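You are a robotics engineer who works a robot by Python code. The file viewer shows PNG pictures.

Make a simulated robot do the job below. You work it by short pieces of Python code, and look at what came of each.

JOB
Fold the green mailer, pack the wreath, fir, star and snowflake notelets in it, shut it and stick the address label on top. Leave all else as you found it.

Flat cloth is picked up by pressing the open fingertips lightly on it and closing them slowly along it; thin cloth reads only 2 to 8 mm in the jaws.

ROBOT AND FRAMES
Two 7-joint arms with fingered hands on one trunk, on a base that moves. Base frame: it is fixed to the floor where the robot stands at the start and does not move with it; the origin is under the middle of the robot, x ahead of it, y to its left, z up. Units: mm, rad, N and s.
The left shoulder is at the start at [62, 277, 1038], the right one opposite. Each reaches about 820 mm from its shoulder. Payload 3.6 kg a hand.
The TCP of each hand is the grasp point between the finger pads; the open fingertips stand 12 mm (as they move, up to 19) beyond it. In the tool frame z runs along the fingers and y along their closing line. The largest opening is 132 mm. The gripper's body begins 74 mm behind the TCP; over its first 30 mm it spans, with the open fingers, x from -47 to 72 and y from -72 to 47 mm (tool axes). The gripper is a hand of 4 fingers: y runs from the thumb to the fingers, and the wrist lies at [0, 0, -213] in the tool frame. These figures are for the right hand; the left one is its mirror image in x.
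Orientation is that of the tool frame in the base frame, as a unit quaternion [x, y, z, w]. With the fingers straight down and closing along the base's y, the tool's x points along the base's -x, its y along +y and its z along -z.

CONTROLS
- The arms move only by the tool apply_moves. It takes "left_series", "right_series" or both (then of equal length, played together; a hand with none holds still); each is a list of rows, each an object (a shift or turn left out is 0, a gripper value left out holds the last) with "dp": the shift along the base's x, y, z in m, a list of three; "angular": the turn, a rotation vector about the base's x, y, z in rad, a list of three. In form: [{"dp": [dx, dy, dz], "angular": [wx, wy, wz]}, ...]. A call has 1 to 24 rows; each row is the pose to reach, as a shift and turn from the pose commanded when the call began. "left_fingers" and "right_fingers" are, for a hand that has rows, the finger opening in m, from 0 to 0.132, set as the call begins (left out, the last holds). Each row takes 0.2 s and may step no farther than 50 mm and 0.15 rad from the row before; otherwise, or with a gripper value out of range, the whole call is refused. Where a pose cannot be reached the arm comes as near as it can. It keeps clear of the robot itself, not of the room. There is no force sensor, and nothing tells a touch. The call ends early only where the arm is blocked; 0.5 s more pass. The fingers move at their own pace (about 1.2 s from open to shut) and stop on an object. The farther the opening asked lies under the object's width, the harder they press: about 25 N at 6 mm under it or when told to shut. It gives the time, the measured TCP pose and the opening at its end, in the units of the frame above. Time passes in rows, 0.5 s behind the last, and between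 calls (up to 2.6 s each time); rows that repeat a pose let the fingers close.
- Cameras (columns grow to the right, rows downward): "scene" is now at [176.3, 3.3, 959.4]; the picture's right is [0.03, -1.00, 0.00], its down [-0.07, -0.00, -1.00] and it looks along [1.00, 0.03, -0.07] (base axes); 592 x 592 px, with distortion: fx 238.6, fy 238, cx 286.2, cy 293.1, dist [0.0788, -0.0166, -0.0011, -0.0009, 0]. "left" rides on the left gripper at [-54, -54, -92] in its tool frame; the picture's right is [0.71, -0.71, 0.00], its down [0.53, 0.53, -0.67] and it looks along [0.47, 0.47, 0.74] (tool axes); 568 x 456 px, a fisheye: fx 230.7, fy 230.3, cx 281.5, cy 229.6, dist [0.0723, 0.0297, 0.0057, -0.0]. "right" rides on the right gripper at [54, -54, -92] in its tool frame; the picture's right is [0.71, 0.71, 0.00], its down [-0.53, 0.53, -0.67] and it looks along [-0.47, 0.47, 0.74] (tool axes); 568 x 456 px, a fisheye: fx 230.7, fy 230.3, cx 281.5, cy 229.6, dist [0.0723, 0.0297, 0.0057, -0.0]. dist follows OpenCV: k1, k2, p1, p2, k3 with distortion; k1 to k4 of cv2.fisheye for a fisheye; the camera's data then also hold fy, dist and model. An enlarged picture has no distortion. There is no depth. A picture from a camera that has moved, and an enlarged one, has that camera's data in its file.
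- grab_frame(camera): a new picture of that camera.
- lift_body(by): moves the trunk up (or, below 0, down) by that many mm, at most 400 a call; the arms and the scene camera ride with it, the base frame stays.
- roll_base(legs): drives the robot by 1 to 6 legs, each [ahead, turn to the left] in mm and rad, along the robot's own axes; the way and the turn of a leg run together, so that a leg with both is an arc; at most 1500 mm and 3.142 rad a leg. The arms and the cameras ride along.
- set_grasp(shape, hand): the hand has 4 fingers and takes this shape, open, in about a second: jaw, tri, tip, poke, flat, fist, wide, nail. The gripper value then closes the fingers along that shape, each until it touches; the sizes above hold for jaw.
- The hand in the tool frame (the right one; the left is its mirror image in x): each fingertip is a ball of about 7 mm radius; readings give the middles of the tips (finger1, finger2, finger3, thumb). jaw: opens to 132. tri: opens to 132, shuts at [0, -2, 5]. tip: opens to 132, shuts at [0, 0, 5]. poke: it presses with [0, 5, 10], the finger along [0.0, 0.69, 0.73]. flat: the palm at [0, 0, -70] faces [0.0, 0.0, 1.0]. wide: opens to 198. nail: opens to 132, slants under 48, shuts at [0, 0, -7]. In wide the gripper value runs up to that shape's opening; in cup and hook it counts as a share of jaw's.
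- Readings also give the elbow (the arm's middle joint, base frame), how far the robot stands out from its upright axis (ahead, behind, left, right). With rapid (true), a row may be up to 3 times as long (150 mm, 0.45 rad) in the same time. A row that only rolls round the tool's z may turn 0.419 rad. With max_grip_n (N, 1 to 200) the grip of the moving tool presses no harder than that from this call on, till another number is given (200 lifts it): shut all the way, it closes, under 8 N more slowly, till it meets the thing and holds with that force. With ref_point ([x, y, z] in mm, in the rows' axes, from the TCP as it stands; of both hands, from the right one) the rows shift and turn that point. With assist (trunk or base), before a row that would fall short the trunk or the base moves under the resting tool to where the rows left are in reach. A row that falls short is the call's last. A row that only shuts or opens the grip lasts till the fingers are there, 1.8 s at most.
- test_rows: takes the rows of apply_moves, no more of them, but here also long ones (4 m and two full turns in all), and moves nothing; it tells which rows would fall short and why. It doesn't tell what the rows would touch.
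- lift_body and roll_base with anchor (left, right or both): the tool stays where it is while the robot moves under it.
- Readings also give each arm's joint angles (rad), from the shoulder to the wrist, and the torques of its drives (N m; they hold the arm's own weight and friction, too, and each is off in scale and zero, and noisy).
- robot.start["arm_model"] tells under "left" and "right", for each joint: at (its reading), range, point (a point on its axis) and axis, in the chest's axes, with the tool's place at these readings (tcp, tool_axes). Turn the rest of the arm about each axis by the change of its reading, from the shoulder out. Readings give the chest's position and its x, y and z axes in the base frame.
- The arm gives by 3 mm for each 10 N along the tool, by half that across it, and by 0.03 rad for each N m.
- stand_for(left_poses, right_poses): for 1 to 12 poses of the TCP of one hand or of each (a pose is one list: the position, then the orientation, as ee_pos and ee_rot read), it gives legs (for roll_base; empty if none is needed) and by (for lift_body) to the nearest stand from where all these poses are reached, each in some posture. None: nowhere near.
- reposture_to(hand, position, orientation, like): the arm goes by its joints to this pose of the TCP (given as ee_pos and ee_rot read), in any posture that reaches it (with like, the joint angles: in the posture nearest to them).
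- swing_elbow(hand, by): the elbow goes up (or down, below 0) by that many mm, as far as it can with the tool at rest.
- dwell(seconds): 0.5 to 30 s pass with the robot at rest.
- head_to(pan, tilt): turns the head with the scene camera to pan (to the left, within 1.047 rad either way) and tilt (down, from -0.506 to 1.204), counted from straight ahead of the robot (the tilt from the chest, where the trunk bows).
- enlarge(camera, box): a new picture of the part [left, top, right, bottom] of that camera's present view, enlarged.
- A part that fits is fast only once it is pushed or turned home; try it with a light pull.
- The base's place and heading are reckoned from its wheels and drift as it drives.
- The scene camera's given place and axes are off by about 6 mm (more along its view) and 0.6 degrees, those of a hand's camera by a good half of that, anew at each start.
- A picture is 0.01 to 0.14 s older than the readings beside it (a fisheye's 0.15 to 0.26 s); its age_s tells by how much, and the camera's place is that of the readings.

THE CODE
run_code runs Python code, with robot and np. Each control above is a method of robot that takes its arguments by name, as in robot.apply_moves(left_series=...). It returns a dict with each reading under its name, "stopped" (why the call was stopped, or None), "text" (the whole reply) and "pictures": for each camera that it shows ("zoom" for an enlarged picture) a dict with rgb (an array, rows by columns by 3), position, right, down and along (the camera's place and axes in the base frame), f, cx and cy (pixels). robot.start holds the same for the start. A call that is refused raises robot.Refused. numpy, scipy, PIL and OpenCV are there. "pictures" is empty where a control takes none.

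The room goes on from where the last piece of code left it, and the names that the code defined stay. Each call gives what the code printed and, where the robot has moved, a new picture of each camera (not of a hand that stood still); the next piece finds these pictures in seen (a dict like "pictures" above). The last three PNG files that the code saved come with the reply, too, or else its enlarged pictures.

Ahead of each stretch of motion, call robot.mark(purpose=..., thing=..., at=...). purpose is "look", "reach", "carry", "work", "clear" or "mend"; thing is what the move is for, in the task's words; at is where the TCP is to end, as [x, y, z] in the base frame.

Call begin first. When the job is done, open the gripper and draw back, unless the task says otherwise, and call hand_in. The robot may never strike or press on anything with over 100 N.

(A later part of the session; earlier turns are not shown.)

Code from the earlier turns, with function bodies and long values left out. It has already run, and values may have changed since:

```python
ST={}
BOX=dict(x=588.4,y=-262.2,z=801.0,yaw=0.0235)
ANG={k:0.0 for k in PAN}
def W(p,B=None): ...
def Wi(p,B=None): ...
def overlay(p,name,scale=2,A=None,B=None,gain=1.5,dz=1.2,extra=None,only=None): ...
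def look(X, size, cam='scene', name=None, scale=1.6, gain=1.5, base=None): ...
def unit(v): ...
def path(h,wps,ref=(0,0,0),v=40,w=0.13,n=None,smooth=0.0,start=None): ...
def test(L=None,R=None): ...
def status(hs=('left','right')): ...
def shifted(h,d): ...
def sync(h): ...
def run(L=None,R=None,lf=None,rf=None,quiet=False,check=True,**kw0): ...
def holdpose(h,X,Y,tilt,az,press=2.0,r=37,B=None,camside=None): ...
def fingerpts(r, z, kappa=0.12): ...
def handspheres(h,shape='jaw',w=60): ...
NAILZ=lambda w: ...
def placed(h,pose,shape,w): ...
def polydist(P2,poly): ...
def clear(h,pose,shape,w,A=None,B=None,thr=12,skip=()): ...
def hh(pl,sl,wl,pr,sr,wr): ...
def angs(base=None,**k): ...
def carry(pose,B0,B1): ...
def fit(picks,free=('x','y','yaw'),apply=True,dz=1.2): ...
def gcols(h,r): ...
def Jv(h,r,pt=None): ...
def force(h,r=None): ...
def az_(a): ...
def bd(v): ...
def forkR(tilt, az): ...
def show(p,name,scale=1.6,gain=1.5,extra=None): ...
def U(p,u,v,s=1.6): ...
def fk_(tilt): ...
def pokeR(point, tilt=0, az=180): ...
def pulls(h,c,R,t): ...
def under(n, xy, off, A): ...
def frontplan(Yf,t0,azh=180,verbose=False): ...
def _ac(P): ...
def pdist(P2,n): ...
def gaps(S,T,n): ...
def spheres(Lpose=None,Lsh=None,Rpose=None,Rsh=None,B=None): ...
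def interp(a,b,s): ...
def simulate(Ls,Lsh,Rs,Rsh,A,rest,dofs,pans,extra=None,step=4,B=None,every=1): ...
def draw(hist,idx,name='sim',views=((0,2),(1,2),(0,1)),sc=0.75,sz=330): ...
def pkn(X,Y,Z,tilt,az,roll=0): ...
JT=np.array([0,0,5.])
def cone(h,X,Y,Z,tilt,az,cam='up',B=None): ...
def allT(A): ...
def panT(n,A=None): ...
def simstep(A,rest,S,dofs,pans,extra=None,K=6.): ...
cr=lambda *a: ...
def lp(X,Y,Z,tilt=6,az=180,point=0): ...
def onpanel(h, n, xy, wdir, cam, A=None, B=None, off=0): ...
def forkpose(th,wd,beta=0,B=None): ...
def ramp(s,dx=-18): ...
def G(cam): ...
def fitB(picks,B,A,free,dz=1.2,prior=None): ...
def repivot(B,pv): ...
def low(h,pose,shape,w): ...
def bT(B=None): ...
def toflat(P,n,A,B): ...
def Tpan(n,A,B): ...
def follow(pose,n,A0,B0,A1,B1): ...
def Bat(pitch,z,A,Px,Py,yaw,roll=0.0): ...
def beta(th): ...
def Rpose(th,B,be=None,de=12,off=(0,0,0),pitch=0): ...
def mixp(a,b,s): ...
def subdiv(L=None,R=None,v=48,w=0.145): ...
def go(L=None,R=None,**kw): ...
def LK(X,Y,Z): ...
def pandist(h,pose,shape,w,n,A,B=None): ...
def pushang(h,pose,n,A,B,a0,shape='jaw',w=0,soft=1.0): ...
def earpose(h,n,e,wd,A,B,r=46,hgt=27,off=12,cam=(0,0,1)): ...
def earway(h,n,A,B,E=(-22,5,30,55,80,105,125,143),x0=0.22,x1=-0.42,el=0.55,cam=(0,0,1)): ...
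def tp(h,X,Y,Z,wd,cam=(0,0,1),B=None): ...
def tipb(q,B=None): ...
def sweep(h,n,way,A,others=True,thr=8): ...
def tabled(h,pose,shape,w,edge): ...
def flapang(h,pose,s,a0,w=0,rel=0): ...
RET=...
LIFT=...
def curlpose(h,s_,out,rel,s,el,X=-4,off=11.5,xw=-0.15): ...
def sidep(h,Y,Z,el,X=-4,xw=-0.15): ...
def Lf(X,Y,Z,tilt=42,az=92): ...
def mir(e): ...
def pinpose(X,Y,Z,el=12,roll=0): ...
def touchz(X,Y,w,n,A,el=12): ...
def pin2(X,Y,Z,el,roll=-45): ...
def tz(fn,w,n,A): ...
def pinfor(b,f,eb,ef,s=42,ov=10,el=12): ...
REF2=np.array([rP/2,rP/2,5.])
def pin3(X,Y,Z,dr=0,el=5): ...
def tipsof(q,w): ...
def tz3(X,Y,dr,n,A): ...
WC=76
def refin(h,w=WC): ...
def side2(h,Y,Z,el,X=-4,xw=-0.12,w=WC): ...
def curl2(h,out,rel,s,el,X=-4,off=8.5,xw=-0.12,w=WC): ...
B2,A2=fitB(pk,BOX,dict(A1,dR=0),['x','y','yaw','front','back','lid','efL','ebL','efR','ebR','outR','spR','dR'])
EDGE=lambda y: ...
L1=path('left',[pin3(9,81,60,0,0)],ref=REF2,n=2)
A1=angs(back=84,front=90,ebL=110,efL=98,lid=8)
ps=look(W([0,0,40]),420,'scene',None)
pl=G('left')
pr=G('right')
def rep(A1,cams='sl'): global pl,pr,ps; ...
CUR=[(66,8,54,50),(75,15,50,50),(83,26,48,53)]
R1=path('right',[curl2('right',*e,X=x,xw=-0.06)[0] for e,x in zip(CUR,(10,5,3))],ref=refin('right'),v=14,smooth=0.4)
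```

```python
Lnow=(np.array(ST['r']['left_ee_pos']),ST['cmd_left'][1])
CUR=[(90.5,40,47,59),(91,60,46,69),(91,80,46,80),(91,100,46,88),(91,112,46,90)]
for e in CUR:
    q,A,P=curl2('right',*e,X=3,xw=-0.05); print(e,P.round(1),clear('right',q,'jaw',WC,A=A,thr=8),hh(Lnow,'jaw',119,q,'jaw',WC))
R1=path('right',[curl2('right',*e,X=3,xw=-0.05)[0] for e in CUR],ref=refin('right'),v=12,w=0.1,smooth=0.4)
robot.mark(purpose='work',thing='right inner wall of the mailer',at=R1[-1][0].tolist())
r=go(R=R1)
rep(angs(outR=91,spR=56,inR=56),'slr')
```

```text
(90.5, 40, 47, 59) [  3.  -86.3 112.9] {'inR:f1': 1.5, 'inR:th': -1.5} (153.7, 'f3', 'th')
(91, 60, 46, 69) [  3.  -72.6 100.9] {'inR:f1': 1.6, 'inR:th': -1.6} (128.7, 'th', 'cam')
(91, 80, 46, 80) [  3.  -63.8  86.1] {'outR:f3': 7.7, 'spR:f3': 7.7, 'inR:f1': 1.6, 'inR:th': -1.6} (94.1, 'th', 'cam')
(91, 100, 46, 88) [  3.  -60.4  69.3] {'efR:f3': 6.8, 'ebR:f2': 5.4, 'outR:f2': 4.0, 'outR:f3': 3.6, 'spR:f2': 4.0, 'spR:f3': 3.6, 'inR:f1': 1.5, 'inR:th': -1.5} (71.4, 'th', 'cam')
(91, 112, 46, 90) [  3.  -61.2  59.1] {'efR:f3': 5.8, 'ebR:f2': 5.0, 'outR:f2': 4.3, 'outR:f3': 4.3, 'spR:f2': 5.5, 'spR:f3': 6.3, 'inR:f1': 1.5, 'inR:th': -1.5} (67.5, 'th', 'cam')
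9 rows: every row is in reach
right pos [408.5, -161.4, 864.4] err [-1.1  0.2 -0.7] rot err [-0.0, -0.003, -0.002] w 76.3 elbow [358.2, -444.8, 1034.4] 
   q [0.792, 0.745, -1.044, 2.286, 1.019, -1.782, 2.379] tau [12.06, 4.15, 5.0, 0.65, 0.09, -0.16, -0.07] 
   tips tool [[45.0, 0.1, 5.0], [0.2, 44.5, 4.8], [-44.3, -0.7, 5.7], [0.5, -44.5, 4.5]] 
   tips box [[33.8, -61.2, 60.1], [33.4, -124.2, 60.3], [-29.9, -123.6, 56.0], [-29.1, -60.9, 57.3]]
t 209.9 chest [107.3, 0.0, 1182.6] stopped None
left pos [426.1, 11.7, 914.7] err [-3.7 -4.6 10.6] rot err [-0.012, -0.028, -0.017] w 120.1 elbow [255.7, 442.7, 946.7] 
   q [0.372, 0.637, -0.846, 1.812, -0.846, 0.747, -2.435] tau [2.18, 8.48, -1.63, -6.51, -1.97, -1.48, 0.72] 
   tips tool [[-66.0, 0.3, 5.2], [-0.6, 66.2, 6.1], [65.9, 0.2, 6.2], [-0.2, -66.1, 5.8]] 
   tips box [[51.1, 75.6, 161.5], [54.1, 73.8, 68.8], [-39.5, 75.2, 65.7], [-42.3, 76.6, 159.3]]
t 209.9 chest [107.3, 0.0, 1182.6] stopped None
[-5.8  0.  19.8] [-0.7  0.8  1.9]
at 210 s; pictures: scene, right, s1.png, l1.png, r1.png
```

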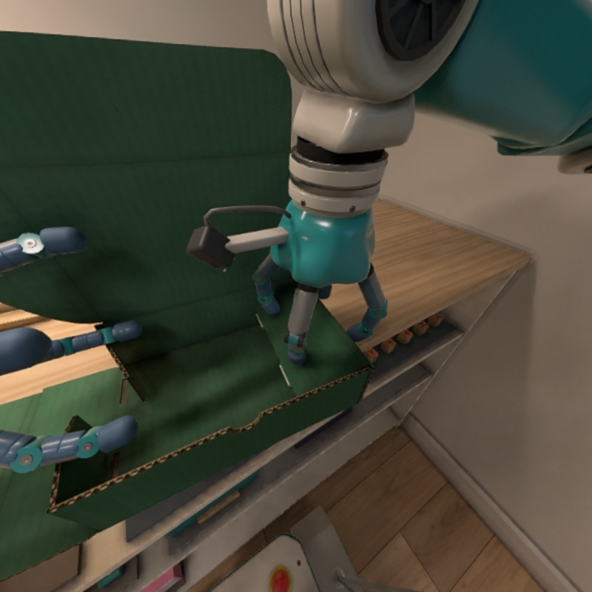

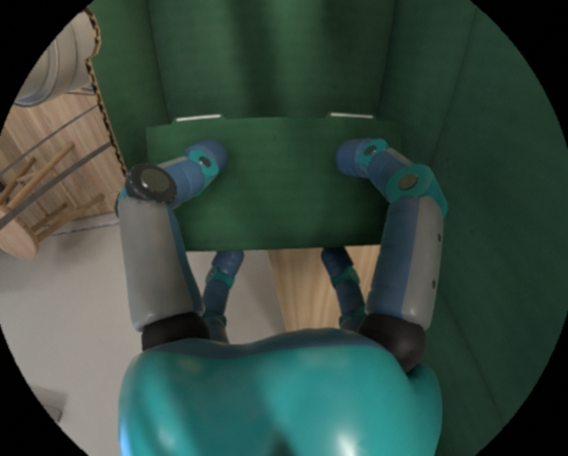

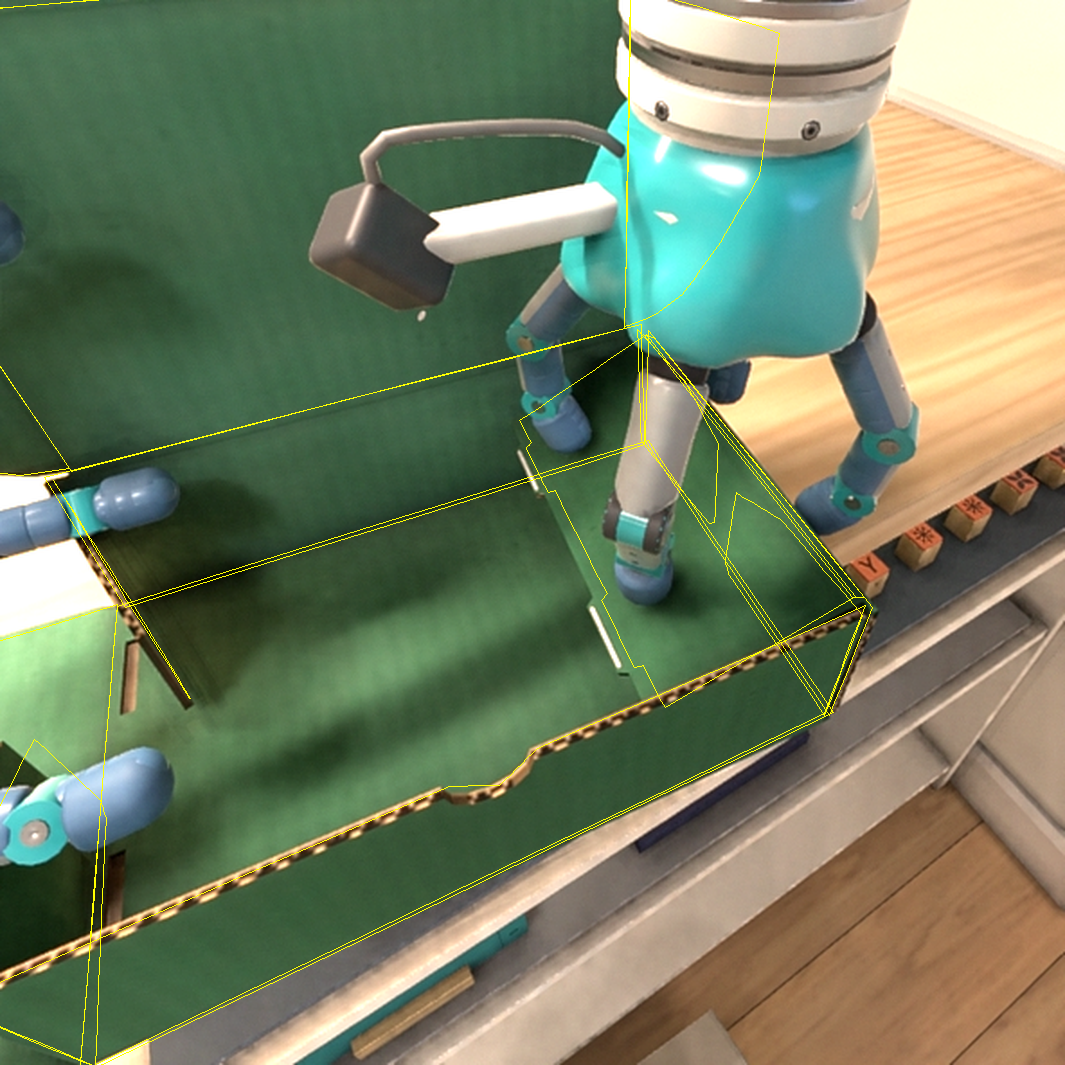

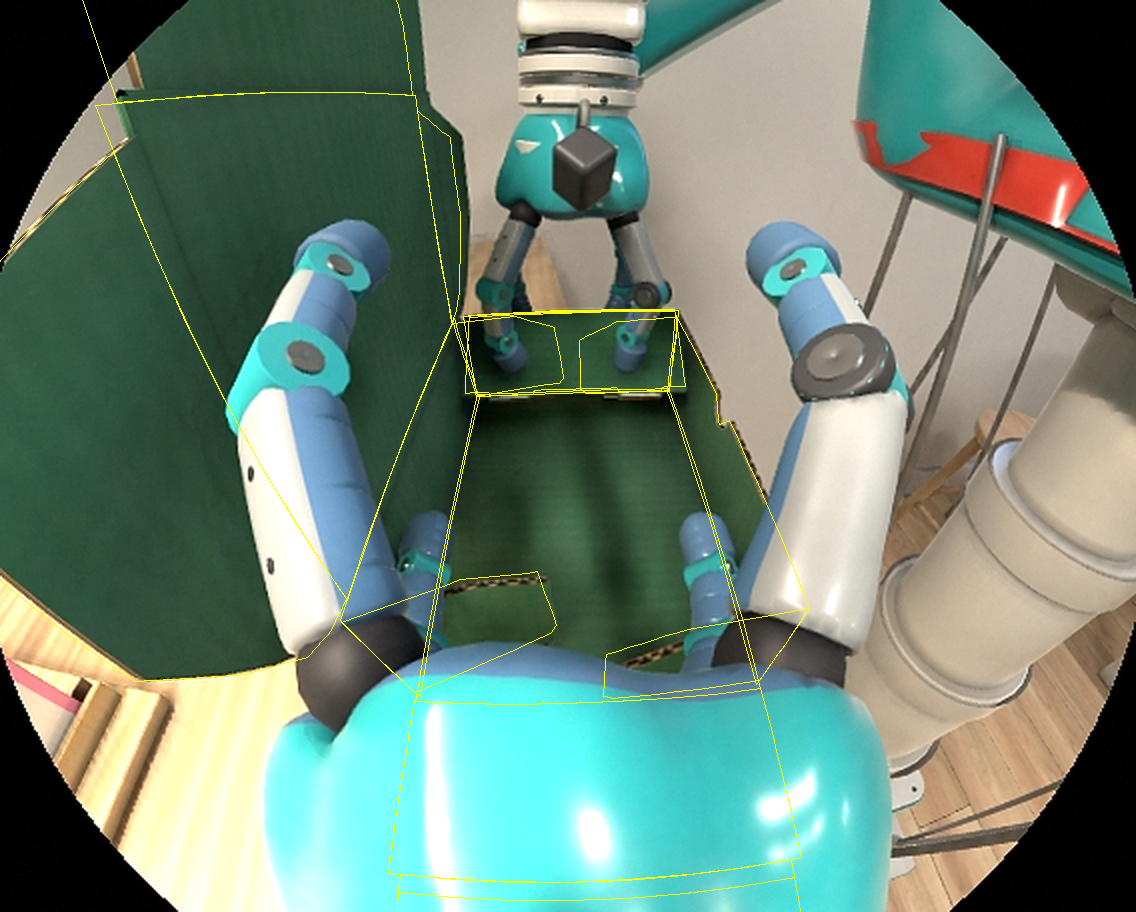

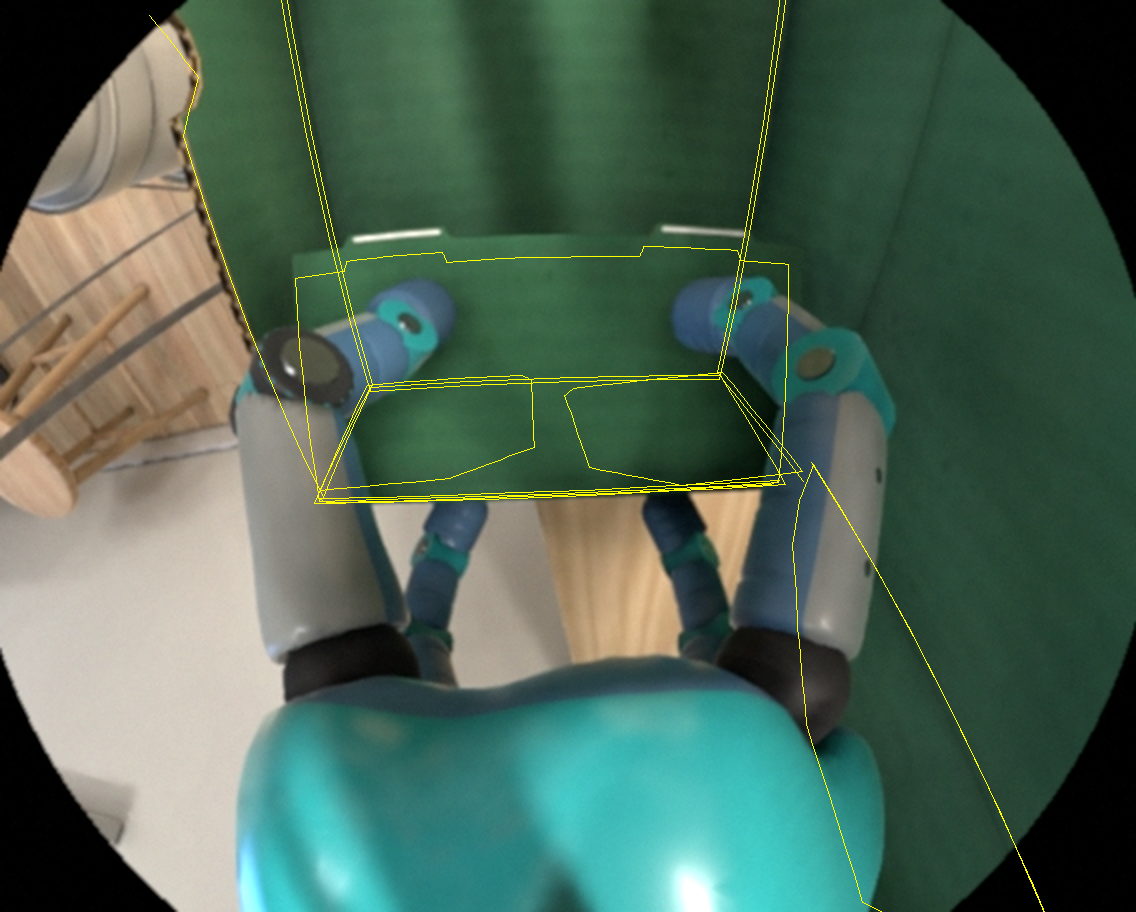

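```python
sq=lambda Y,Z,X=3: sidep('right',Y,Z,90,X=X,xw=-0.05)
ts=np.arange(1,15)*0.2
R1=[sq(np.interp(t,[0,.8,1.8,2.8],[92.5,96,102.5,110]),np.interp(t,[0,.4,.8,1.8,2.8],[58.5,49,42,31,26])) for t in ts]
robot.mark(purpose='work',thing='right inner wall of the mailer (tabs into slots)',at=R1[-1][0].tolist())
r=go(R=R1,rf=0,max_grip_n=14)
rep(angs(outR=90,spR=90,inR=90,efL=76),'slr')
```

```text
14 rows: every row is in reach
right pos [408.4, -173.9, 836.5] err [0.2 4.7 4.5] rot err [0.018, -0.013, 0.005] w 40.0 elbow [338.9, -461.3, 1021.4] 
   q [0.721, 0.791, -1.075, 2.267, 0.934, -1.693, 2.313] tau [5.98, 9.78, 1.94, -1.08, 0.19, -1.56, -0.05] 
   tips tool [[24.2, -0.4, 4.6], [-0.6, 19.0, 2.8], [-19.0, -0.1, 2.6], [0.5, -24.0, 3.1]] 
   tips box [[19.5, -87.8, 32.3], [15.8, -119.1, 33.2], [-10.7, -118.7, 31.8], [-13.9, -88.0, 31.7]]
t 213.4 chest [106.4, -1.2, 1182.7] stopped None
left pos [426.2, 12.6, 916.3] err [-3.6 -3.7 12.2] rot err [-0.012, -0.027, -0.013] w 120.2 elbow [260.9, 441.9, 943.7] 
   q [0.372, 0.635, -0.846, 1.81, -0.846, 0.747, -2.435] tau [1.9, 9.2, -1.69, -6.4, -2.06, -1.62, 0.75] 
   tips tool [[-66.0, 0.3, 5.2], [0.0, 66.8, 7.2], [66.2, 0.5, 4.3], [-0.2, -66.1, 5.8]] 
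   tips box [[51.2, 76.7, 163.1], [54.1, 73.7, 69.5], [-39.5, 77.9, 66.9], [-42.3, 77.3, 160.9]]
t 213.4 chest [106.4, -1.2, 1182.7] stopped None
[-6.2  0.  20.2] [ 0.3  7.5 12.7]
at 213 s; pictures: scene, right, s1.png, l1.png, r1.png
```

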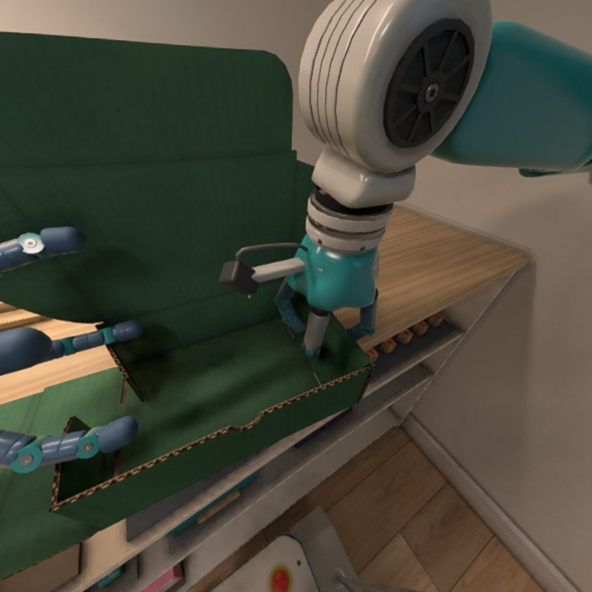

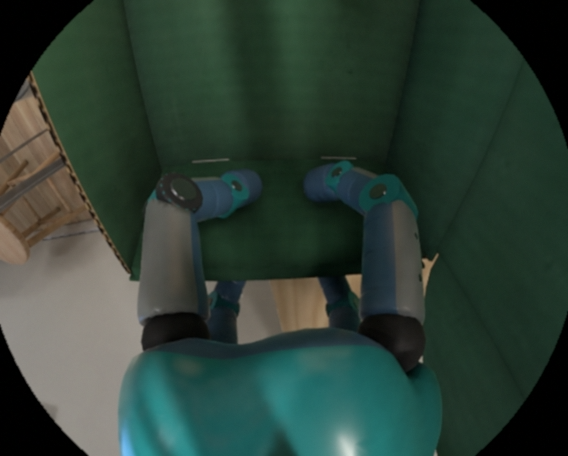

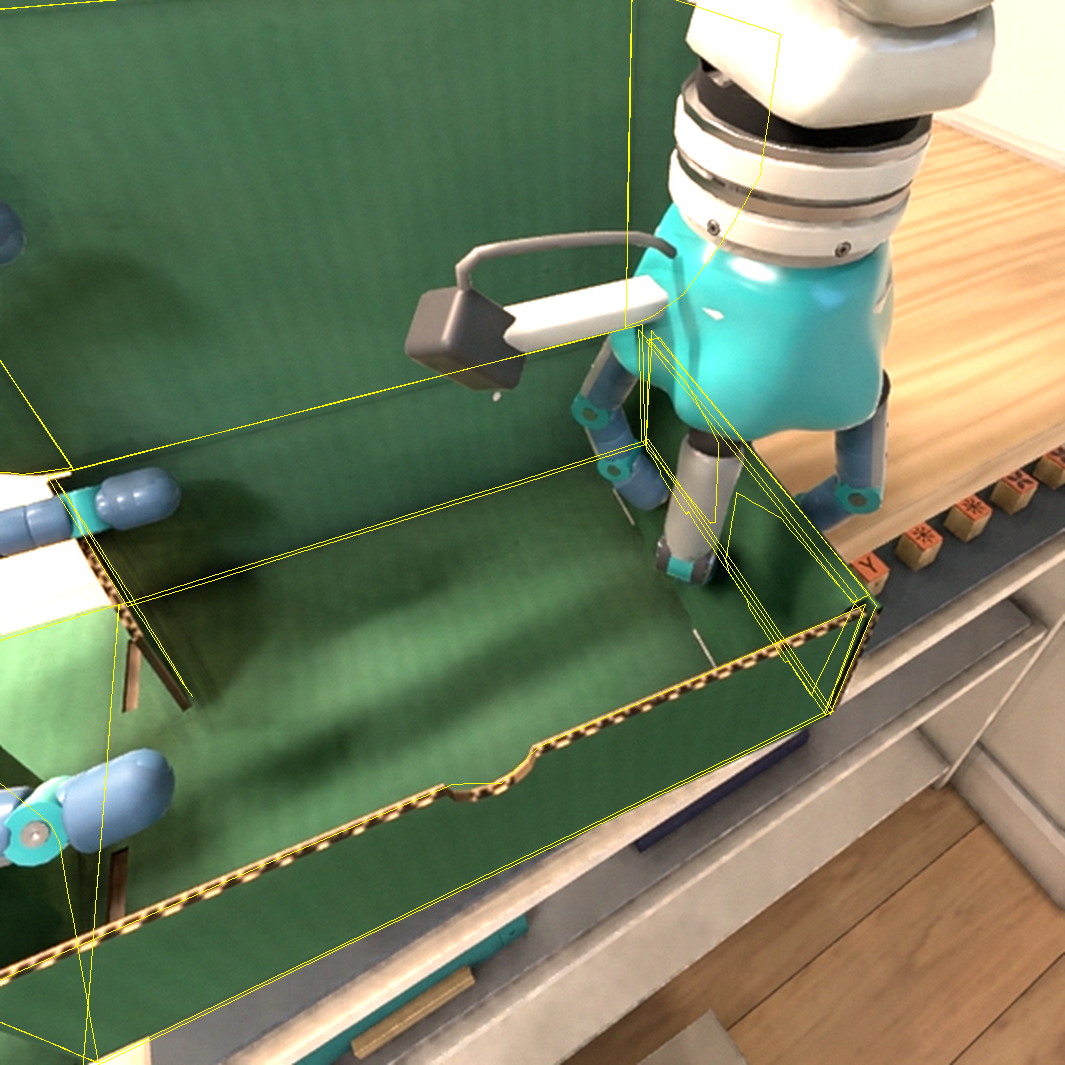

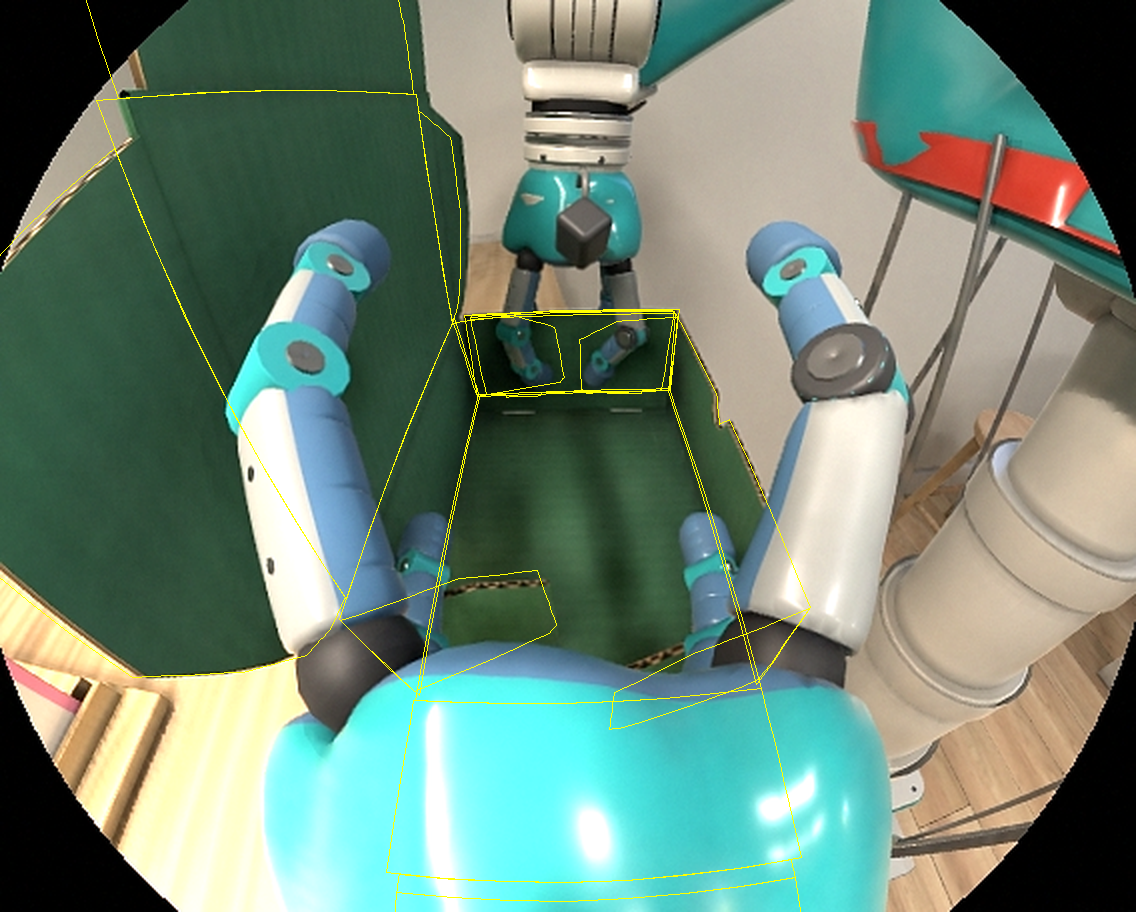

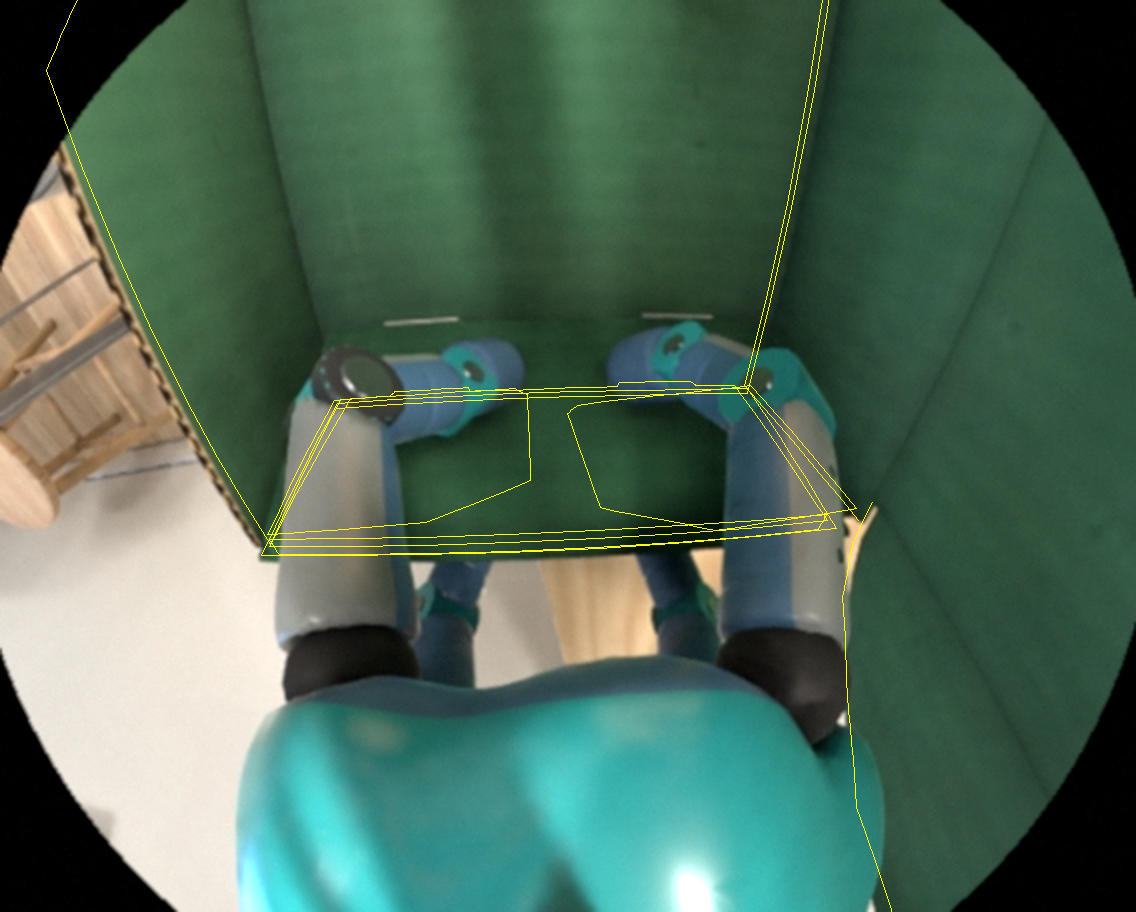

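```python
R1=[sq(108.5,31),sq(108.5,35),sq(109,35),sq(109.5,34.5),sq(110,34)]
r=go(R=R1,rf=0,max_grip_n=28)
rep(angs(outR=90,spR=90,inR=90,efL=76),'')
pa=look(W([0,-100,20]),150,'scene','s1',1.6,2.2)
pb=look(W([0,-100,25]),130,'left','l1',1.6,2.6)
pc=look(W([0,-100,10]),330,'right','r1',1.6,2.2)
```

```text
5 rows: every row is in reach
right pos [409.0, -178.0, 838.9] err [ 0.8  0.6 -1.1] rot err [-0.003, -0.006, 0.004] w 29.5 elbow [341.9, -459.6, 1026.8] 
   q [0.73, 0.789, -1.073, 2.271, 0.949, -1.717, 2.318] tau [11.32, 5.2, 5.83, 0.47, 0.01, -0.19, 0.06] 
   tips tool [[13.8, 0.2, 0.9], [-0.5, 12.0, 0.8], [-10.5, 0.4, 0.6], [-0.4, -13.3, 1.6]] 
   tips box [[13.4, -99.7, 37.5], [11.7, -118.1, 37.6], [-3.6, -117.1, 36.9], [-6.2, -100.3, 35.7]]
t 214.9 chest [107.9, 0.4, 1183.4] stopped None
left pos [426.5, 12.1, 916.2] err [-3.3 -4.2 12.1] rot err [-0.012, -0.028, -0.017] w 120.1 elbow [257.1, 439.2, 948.1] 
   q [0.372, 0.637, -0.846, 1.812, -0.846, 0.745, -2.435] tau [2.07, 8.48, -1.7, -6.46, -2.02, -1.61, 0.72] 
   tips tool [[-66.0, 0.3, 5.2], [-0.5, 67.6, 5.1], [66.2, 0.5, 4.3], [-0.2, -66.1, 5.8]] 
   tips box [[51.5, 76.0, 163.0], [55.4, 75.2, 69.2], [-39.1, 77.5, 66.8], [-42.0, 77.0, 160.8]]
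t 214.9 chest [107.9, 0.4, 1183.4] stopped None
[-6.2  1.  20.1] [-1.4  1.1  1.8]
at 215 s; pictures: scene, right, s1.png, l1.png, r1.png
```

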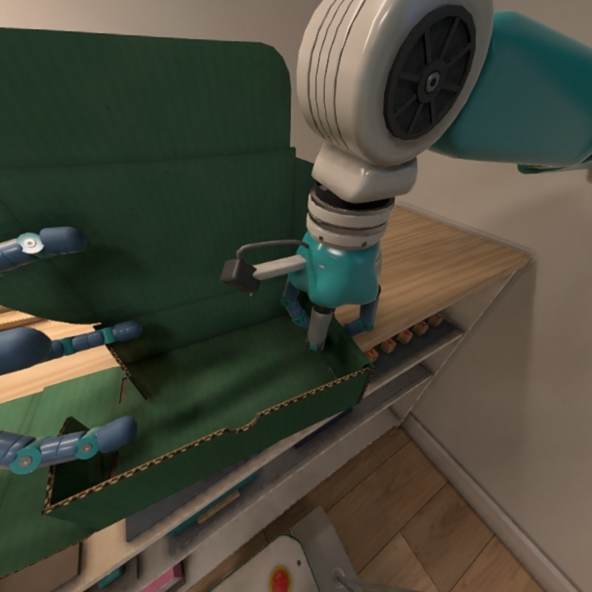

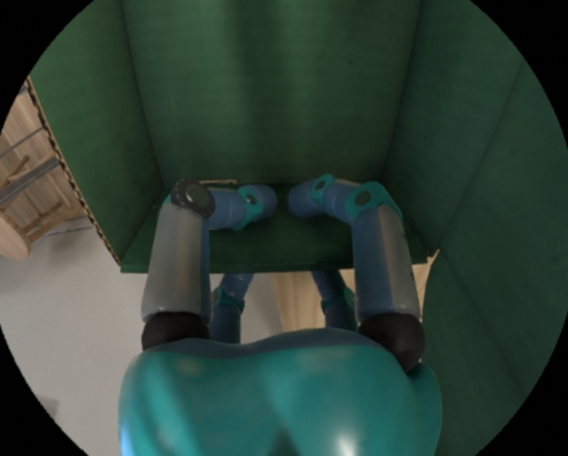

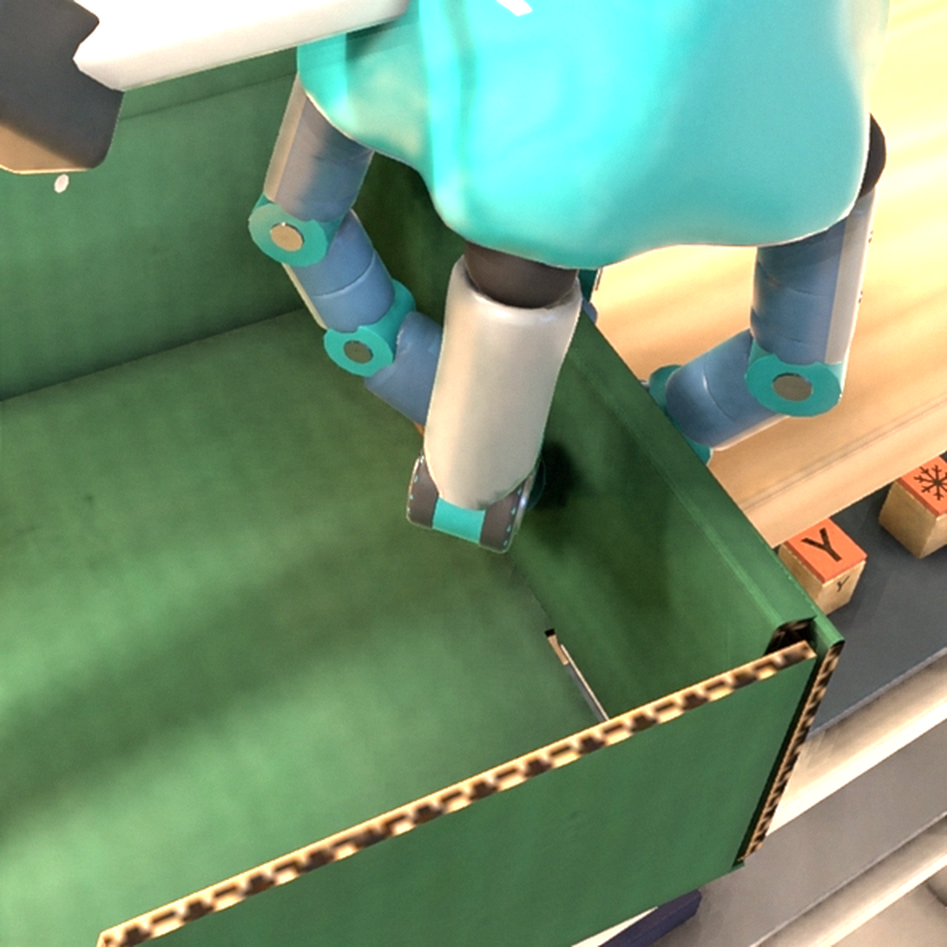

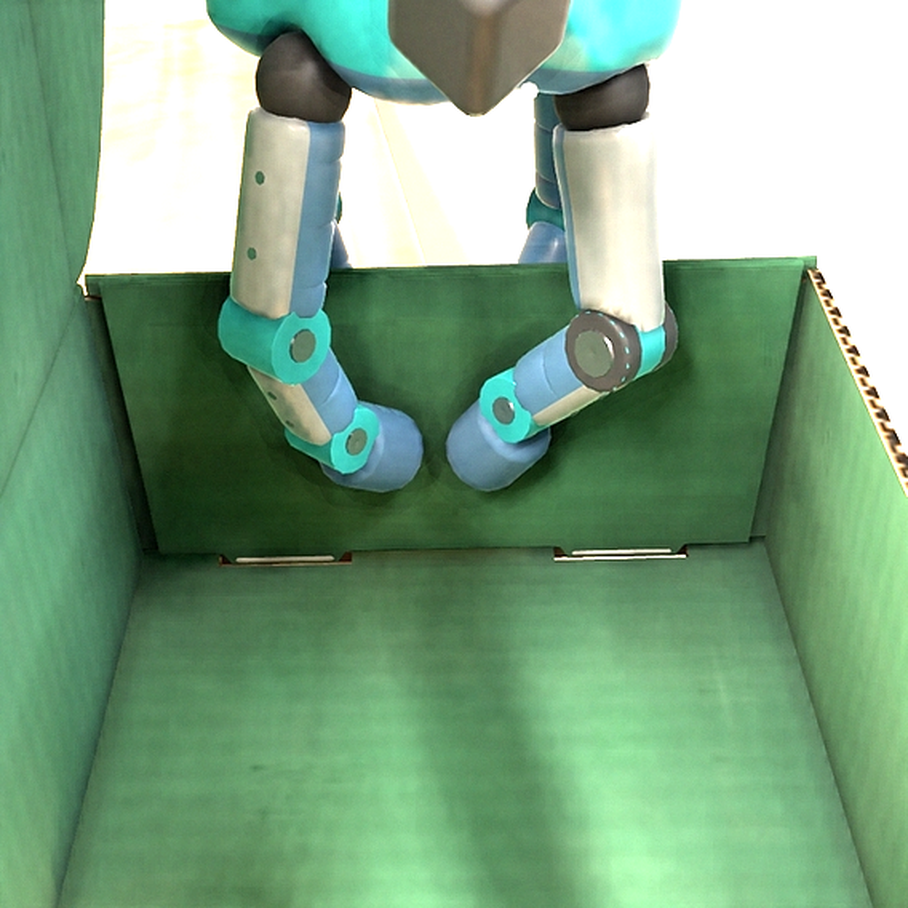

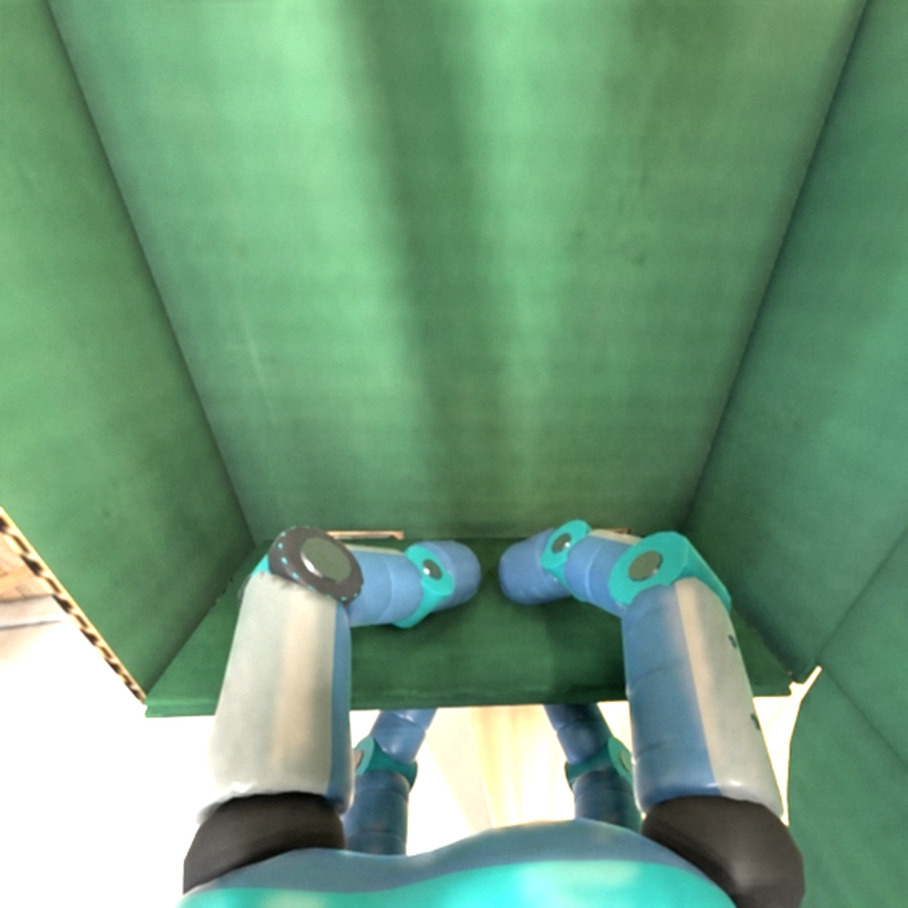

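```python
print([l for l in ST['r']['text'].split('\n') if not l.startswith(('left','right','chest'))])
R1=[sq(110,30),sq(110,26),sq(110,23)]
r=go(R=R1)
print([l for l in ST['r']['text'].split('\n') if not l.startswith(('left','right','chest'))])
print(force('right').round(1))
pb=look(W([0,-105,10]),100,'left','l1',1.6,2.2)
pa=look(W([-35,-105,30]),90,'scene','s1',1.6,2.2)
```

```text
['time: 214.9', 'trunk travel left (down, up): [-460.0, 216.0]', 'robot x, y, heading: [106.9, -0.9, 0.006]', 'stands out: [386.0, 250.0, 518.0, 528.0]', 'head pan, tilt: [-0.499, 0.7]']
3 rows: every row is in reach
right pos [408.2, -179.0, 835.3] err [-0.  -0.4  6.3] rot err [-0.004, -0.011, 0.004] w 29.5 elbow [338.9, -462.8, 1024.5] 
   q [0.723, 0.791, -1.079, 2.264, 0.934, -1.707, 2.309] tau [5.99, 5.13, 2.07, -1.45, -0.41, 0.42, 0.05] 
   tips tool [[13.8, 0.2, 0.9], [-0.5, 12.0, 0.8], [-10.5, 0.4, 0.6], [-0.4, -13.3, 1.6]] 
   tips box [[12.6, -100.7, 34.0], [10.9, -119.2, 34.0], [-4.3, -118.1, 33.3], [-6.9, -101.3, 32.1]]
t 215.9 chest [106.2, -0.9, 1183.3] stopped None
['time: 215.9', 'trunk travel left (down, up): [-460.0, 216.0]', 'robot x, y, heading: [106.9, -0.9, 0.006]', 'stands out: [386.0, 250.0, 518.0, 528.0]', 'head pan, tilt: [-0.499, 0.7]']
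[-3.8 -1.5 19.5]
at 216 s; pictures: scene, right, l1.png, s1.png
```

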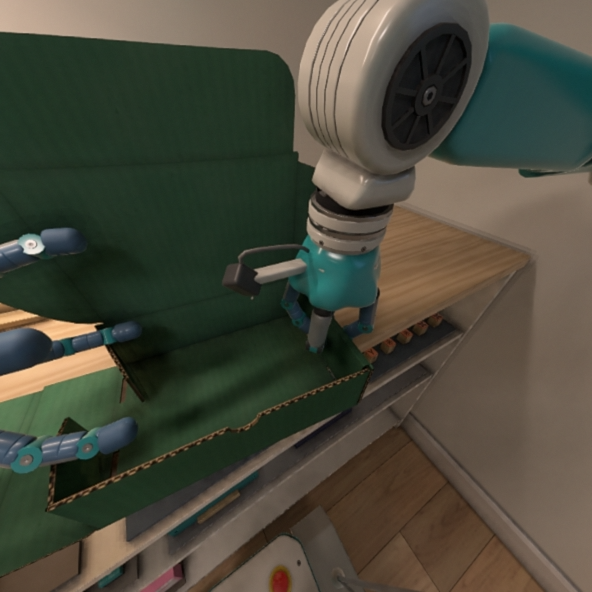

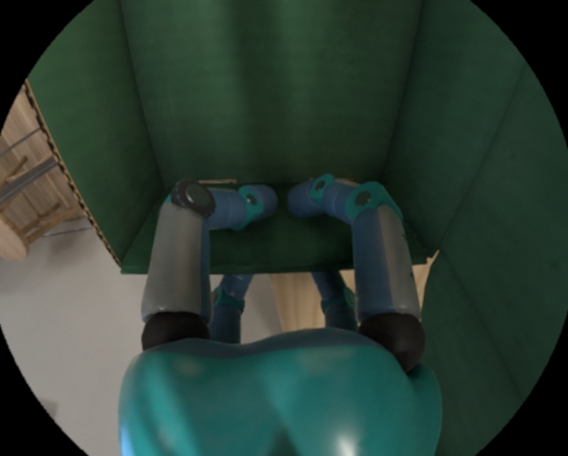

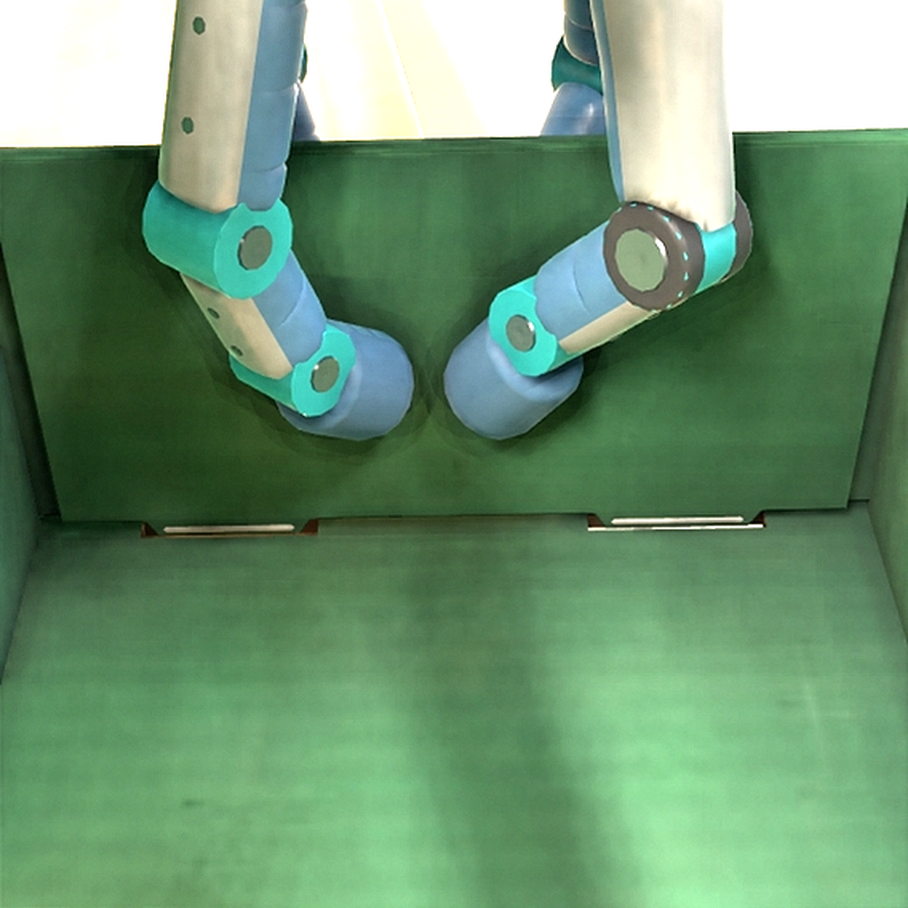

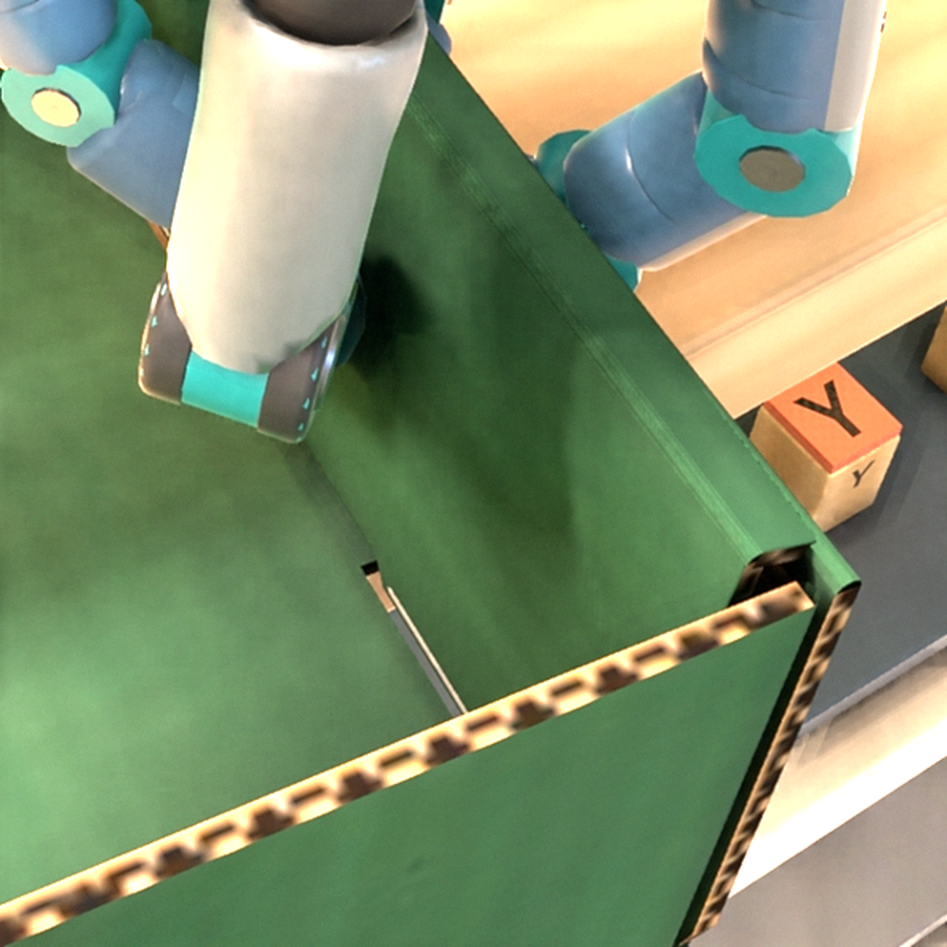

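```python
print(LIFT); print(RET)
ANG.update(outR=90,spR=90,inR=90,efR=90,ebR=90,efL=77,ebL=78,back=82,front=82)
BN=dict(BOX,x=432.,y=-170.,yaw=0.036)
for Y in (-113,0,113,215,250): 
    P=W([0,Y,0],BN); print(Y,round(EDGE(P[1])-P[0],1))
def tpB(e,B): e=mir(e); return tp('left',e[0],e[1],e[2],e[3],B=B)
for e in LIFT: print(mir(e),(lambda q:(q[0]+q[1]@[0,0,-213]).round())(tpB(e,BN)))
```

```text
[(-66, -216, -16, (-0.84, -0.5, -0.2)), (-66, -215, 8, (-0.84, -0.5, -0.18)), (-64, -211, 34, (-0.8, -0.58, -0.08)), (-50, -201, 60, (-0.68, -0.72, 0.03)), (-30, -179, 87, (-0.52, -0.83, 0.15)), (-15, -150, 107, (-0.36, -0.88, 0.3)), (-8, -124, 114, (-0.24, -0.86, 0.45))]
[(-44, -96, 43, (0.36, -0.68, 0.63)), (-36, -128, 48, (0.2, -0.68, 0.7)), (-42, -166, 52, (-0.1, -0.66, 0.74)), (-66, -200, 44, (-0.5, -0.6, 0.6)), (-90, -218, 22, (-0.78, -0.55, 0.28)), (-96, -222, -4, (-0.85, -0.52, -0.05)), (-88, -220, -16, (-0.84, -0.5, -0.18))]
-113 -45.3
0 -45.3
113 -45.3
215 -45.3
250 -45.3
(-66, 216, -16, (-0.84, 0.5, -0.2)) [171. 146. 741.]
(-66, 215, 8, (-0.84, 0.5, -0.18)) [170. 145. 770.]
(-64, 211, 34, (-0.8, 0.58, -0.08)) [180. 160. 817.]
(-50, 201, 60, (-0.68, 0.72, 0.03)) [220. 182. 868.]
(-30, 179, 87, (-0.52, 0.83, 0.15)) [275. 186. 921.]
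(-15, 150, 107, (-0.36, 0.88, 0.3)) [326. 169. 974.]
(-8, 124, 114, (-0.24, 0.86, 0.45)) [ 360.  139. 1013.]
at 216 s; pictures: none, as the robot has not moved
```

```python
BN=dict(BOX,x=432.,y=-150.,yaw=0.036); B0=dict(BOX)
def tpl(X,Y,Z,wd,B=None): return tp('left',X,Y,Z,wd,B=B or BN)
LIFTL=[(-63,216,-16,(-0.72,0.67,-0.17)),(-63,215,8,(-0.72,0.67,-0.15)),(-61,211,34,(-0.7,0.7,-0.06)),(-49,201,60,(-0.6,0.8,0.05)),(-32,180,87,(-0.45,0.87,0.2))]
PRE=[(-60,205,75,(-0.35,0.93,0.1)),(-92,215,40,(-0.6,0.8,0.05)),(-98,219,-2,(-0.72,0.68,-0.1)),(-88,219,-18,(-0.72,0.67,-0.17))]
def tabB(h,q,w,B,edge):
    global BOX; old=dict(BOX); BOX.update(B); o=tabled(h,q,'jaw',w,edge); BOX.update(old); return o
for e in PRE+LIFTL:
    q=tpl(*e); print(e[:3],'wrist',(q[0]+q[1]@[0,0,-213]).round(),tabB('left',q,0,BN,-46),clear('left',q,'jaw',0,B=BN,thr=10))
La=path('left',[pin3(8,84,85,0,0),pin3(2,110,112,0,2)],ref=REF2,v=20,smooth=0.3)
Lb=path('left',[tpl(*e) for e in PRE],ref=JT,v=30,smooth=0.5,start=La[-1])
for q in La+Lb: print(tipb(q).round(),tipb(q,BN).round())
test(L=La+Lb+[tpl(*e) for e in LIFTL])
```

```text
(-60, 205, 75) wrist [281. 253. 898.] (46.4, 'f2') {}
(-92, 215, 40) wrist [195. 231. 852.] (43.3, 'f2') {}
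(-98, 219, -2) wrist [163. 208. 777.] (41.0, 'f2') {}
(-88, 219, -18) wrist [174. 206. 746.] (30.8, 'f2') {}
(-63, 216, -16) wrist [199. 204. 748.] (5.8, 'f2') {'inL:f1': -4.6, 'inL:th': 2.1}
(-63, 215, 8) wrist [198. 204. 776.] (6.6, 'f2') {'inL:f1': 4.4, 'inL:f2': -7.6, 'inL:f3': -6.1, 'inL:th': 4.4}
(-61, 211, 34) wrist [204. 207. 822.] (14.9, 'f2') {'inL:f2': -0.3}
(-49, 201, 60) wrist [239. 218. 872.] (29.7, 'f2') {}
(-32, 180, 87) wrist [289. 215. 932.] (62.3, 'f2') {}
[  8.  83. 119.] [  3. 163. 119.]
[  7.  88. 133.] [  2. 169. 133.]
[  4.  98. 144.] [  1. 179. 144.]
[  2. 108. 155.] [ -1. 189. 155.]
[-13. 111. 135.] [-15. 193. 135.]
[-28. 113. 115.] [-30. 197. 115.]
[-44. 115.  95.] [-45. 201.  95.]
[-58. 117.  76.] [-60. 205.  76.]
[-72. 120.  61.] [-73. 209.  61.]
[-85. 122.  46.] [-86. 213.  46.]
[-93. 124.  27.] [-94. 216.  27.]
[-96. 126.   5.] [-96. 218.   5.]
[-88. 128. -18.] [-88. 219. -18.]
18 rows: left hand would fall short: row 12, 13, 14, 15 (row 12: the arm would meet the robot's body; short by 4.0 mm and 0.017 rad; another posture of the arm reaches the last pose; with assist the robot looks for a place from which the rows are in reach)
left fingertips at the last pose, as now bent (base frame): [[440.0, 42.0, 935.0], [430.0, 58.0, 843.0], [348.0, 13.0, 843.0], [358.0, -4.0, 936.0]]
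at 216 s; pictures: scene
```

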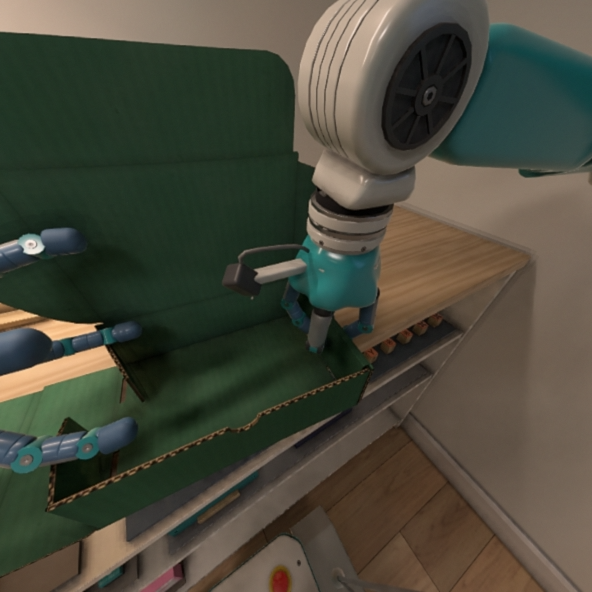

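```python
LIFTL=[(-63,223,-16,(-0.55,0.82,-0.15)),(-63,222,8,(-0.55,0.82,-0.13)),(-61,216,35,(-0.54,0.84,-0.05)),(-50,205,62,(-0.48,0.87,0.06)),(-34,184,88,(-0.38,0.9,0.2))]
PRE=[(-50,225,85,(-0.25,0.96,0.08)),(-86,236,45,(-0.42,0.9,0.03)),(-92,240,2,(-0.52,0.85,-0.08)),(-84,237,-18,(-0.55,0.82,-0.15))]
for e in PRE+LIFTL:
    q=tpl(*e); print(e[:3],'wrist',(q[0]+q[1]@[0,0,-213]).round(),tabB('left',q,0,BN,-46),clear('left',q,'jaw',0,B=BN,thr=10))
Lb=path('left',[tpl(*e) for e in PRE],ref=JT,v=30,smooth=0.5,start=La[-1])
test(L=La+Lb+[tpl(*e) for e in LIFTL])
cR=ST['cmd_right']; R0=sq(110,34)
def mixB(a,b,s): return {k:a[k]+s*(b[k]-a[k]) for k in a}
ss=np.linspace(0,1,8)[1:]; ss=ss*ss*(3-2*ss)
Rc=[carry(R0,B0,mixB(B0,BN,s)) for s in ss]
test(R=[R0]+Rc)
```

```text
(-50, 225, 85) wrist [312. 281. 904.] (55.5, 'f2') {}
(-86, 236, 45) wrist [238. 277. 853.] (31.1, 'f2') {}
(-92, 240, 2) wrist [211. 268. 786.] (33.7, 'f2') {}
(-84, 237, -18) wrist [213. 258. 750.] (26.3, 'f2') {}
(-63, 223, -16) wrist [235. 245. 752.] (5.3, 'f2') {'inL:f1': -5.3, 'inL:th': 2.3}
(-63, 222, 8) wrist [234. 245. 781.] (5.1, 'f2') {'inL:f1': 4.4, 'inL:f2': -7.5, 'inL:f3': -5.4, 'inL:th': 4.5}
(-61, 216, 35) wrist [239. 242. 825.] (7.3, 'f2') {'inL:f2': 3.7}
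(-50, 205, 62) wrist [263. 240. 876.] (31.7, 'f2') {}
(-34, 184, 88) wrist [301. 226. 933.] (63.3, 'f2') {}
17 rows: every row is in reach
8 rows: every row is in reach
at 216 s; pictures: scene
```

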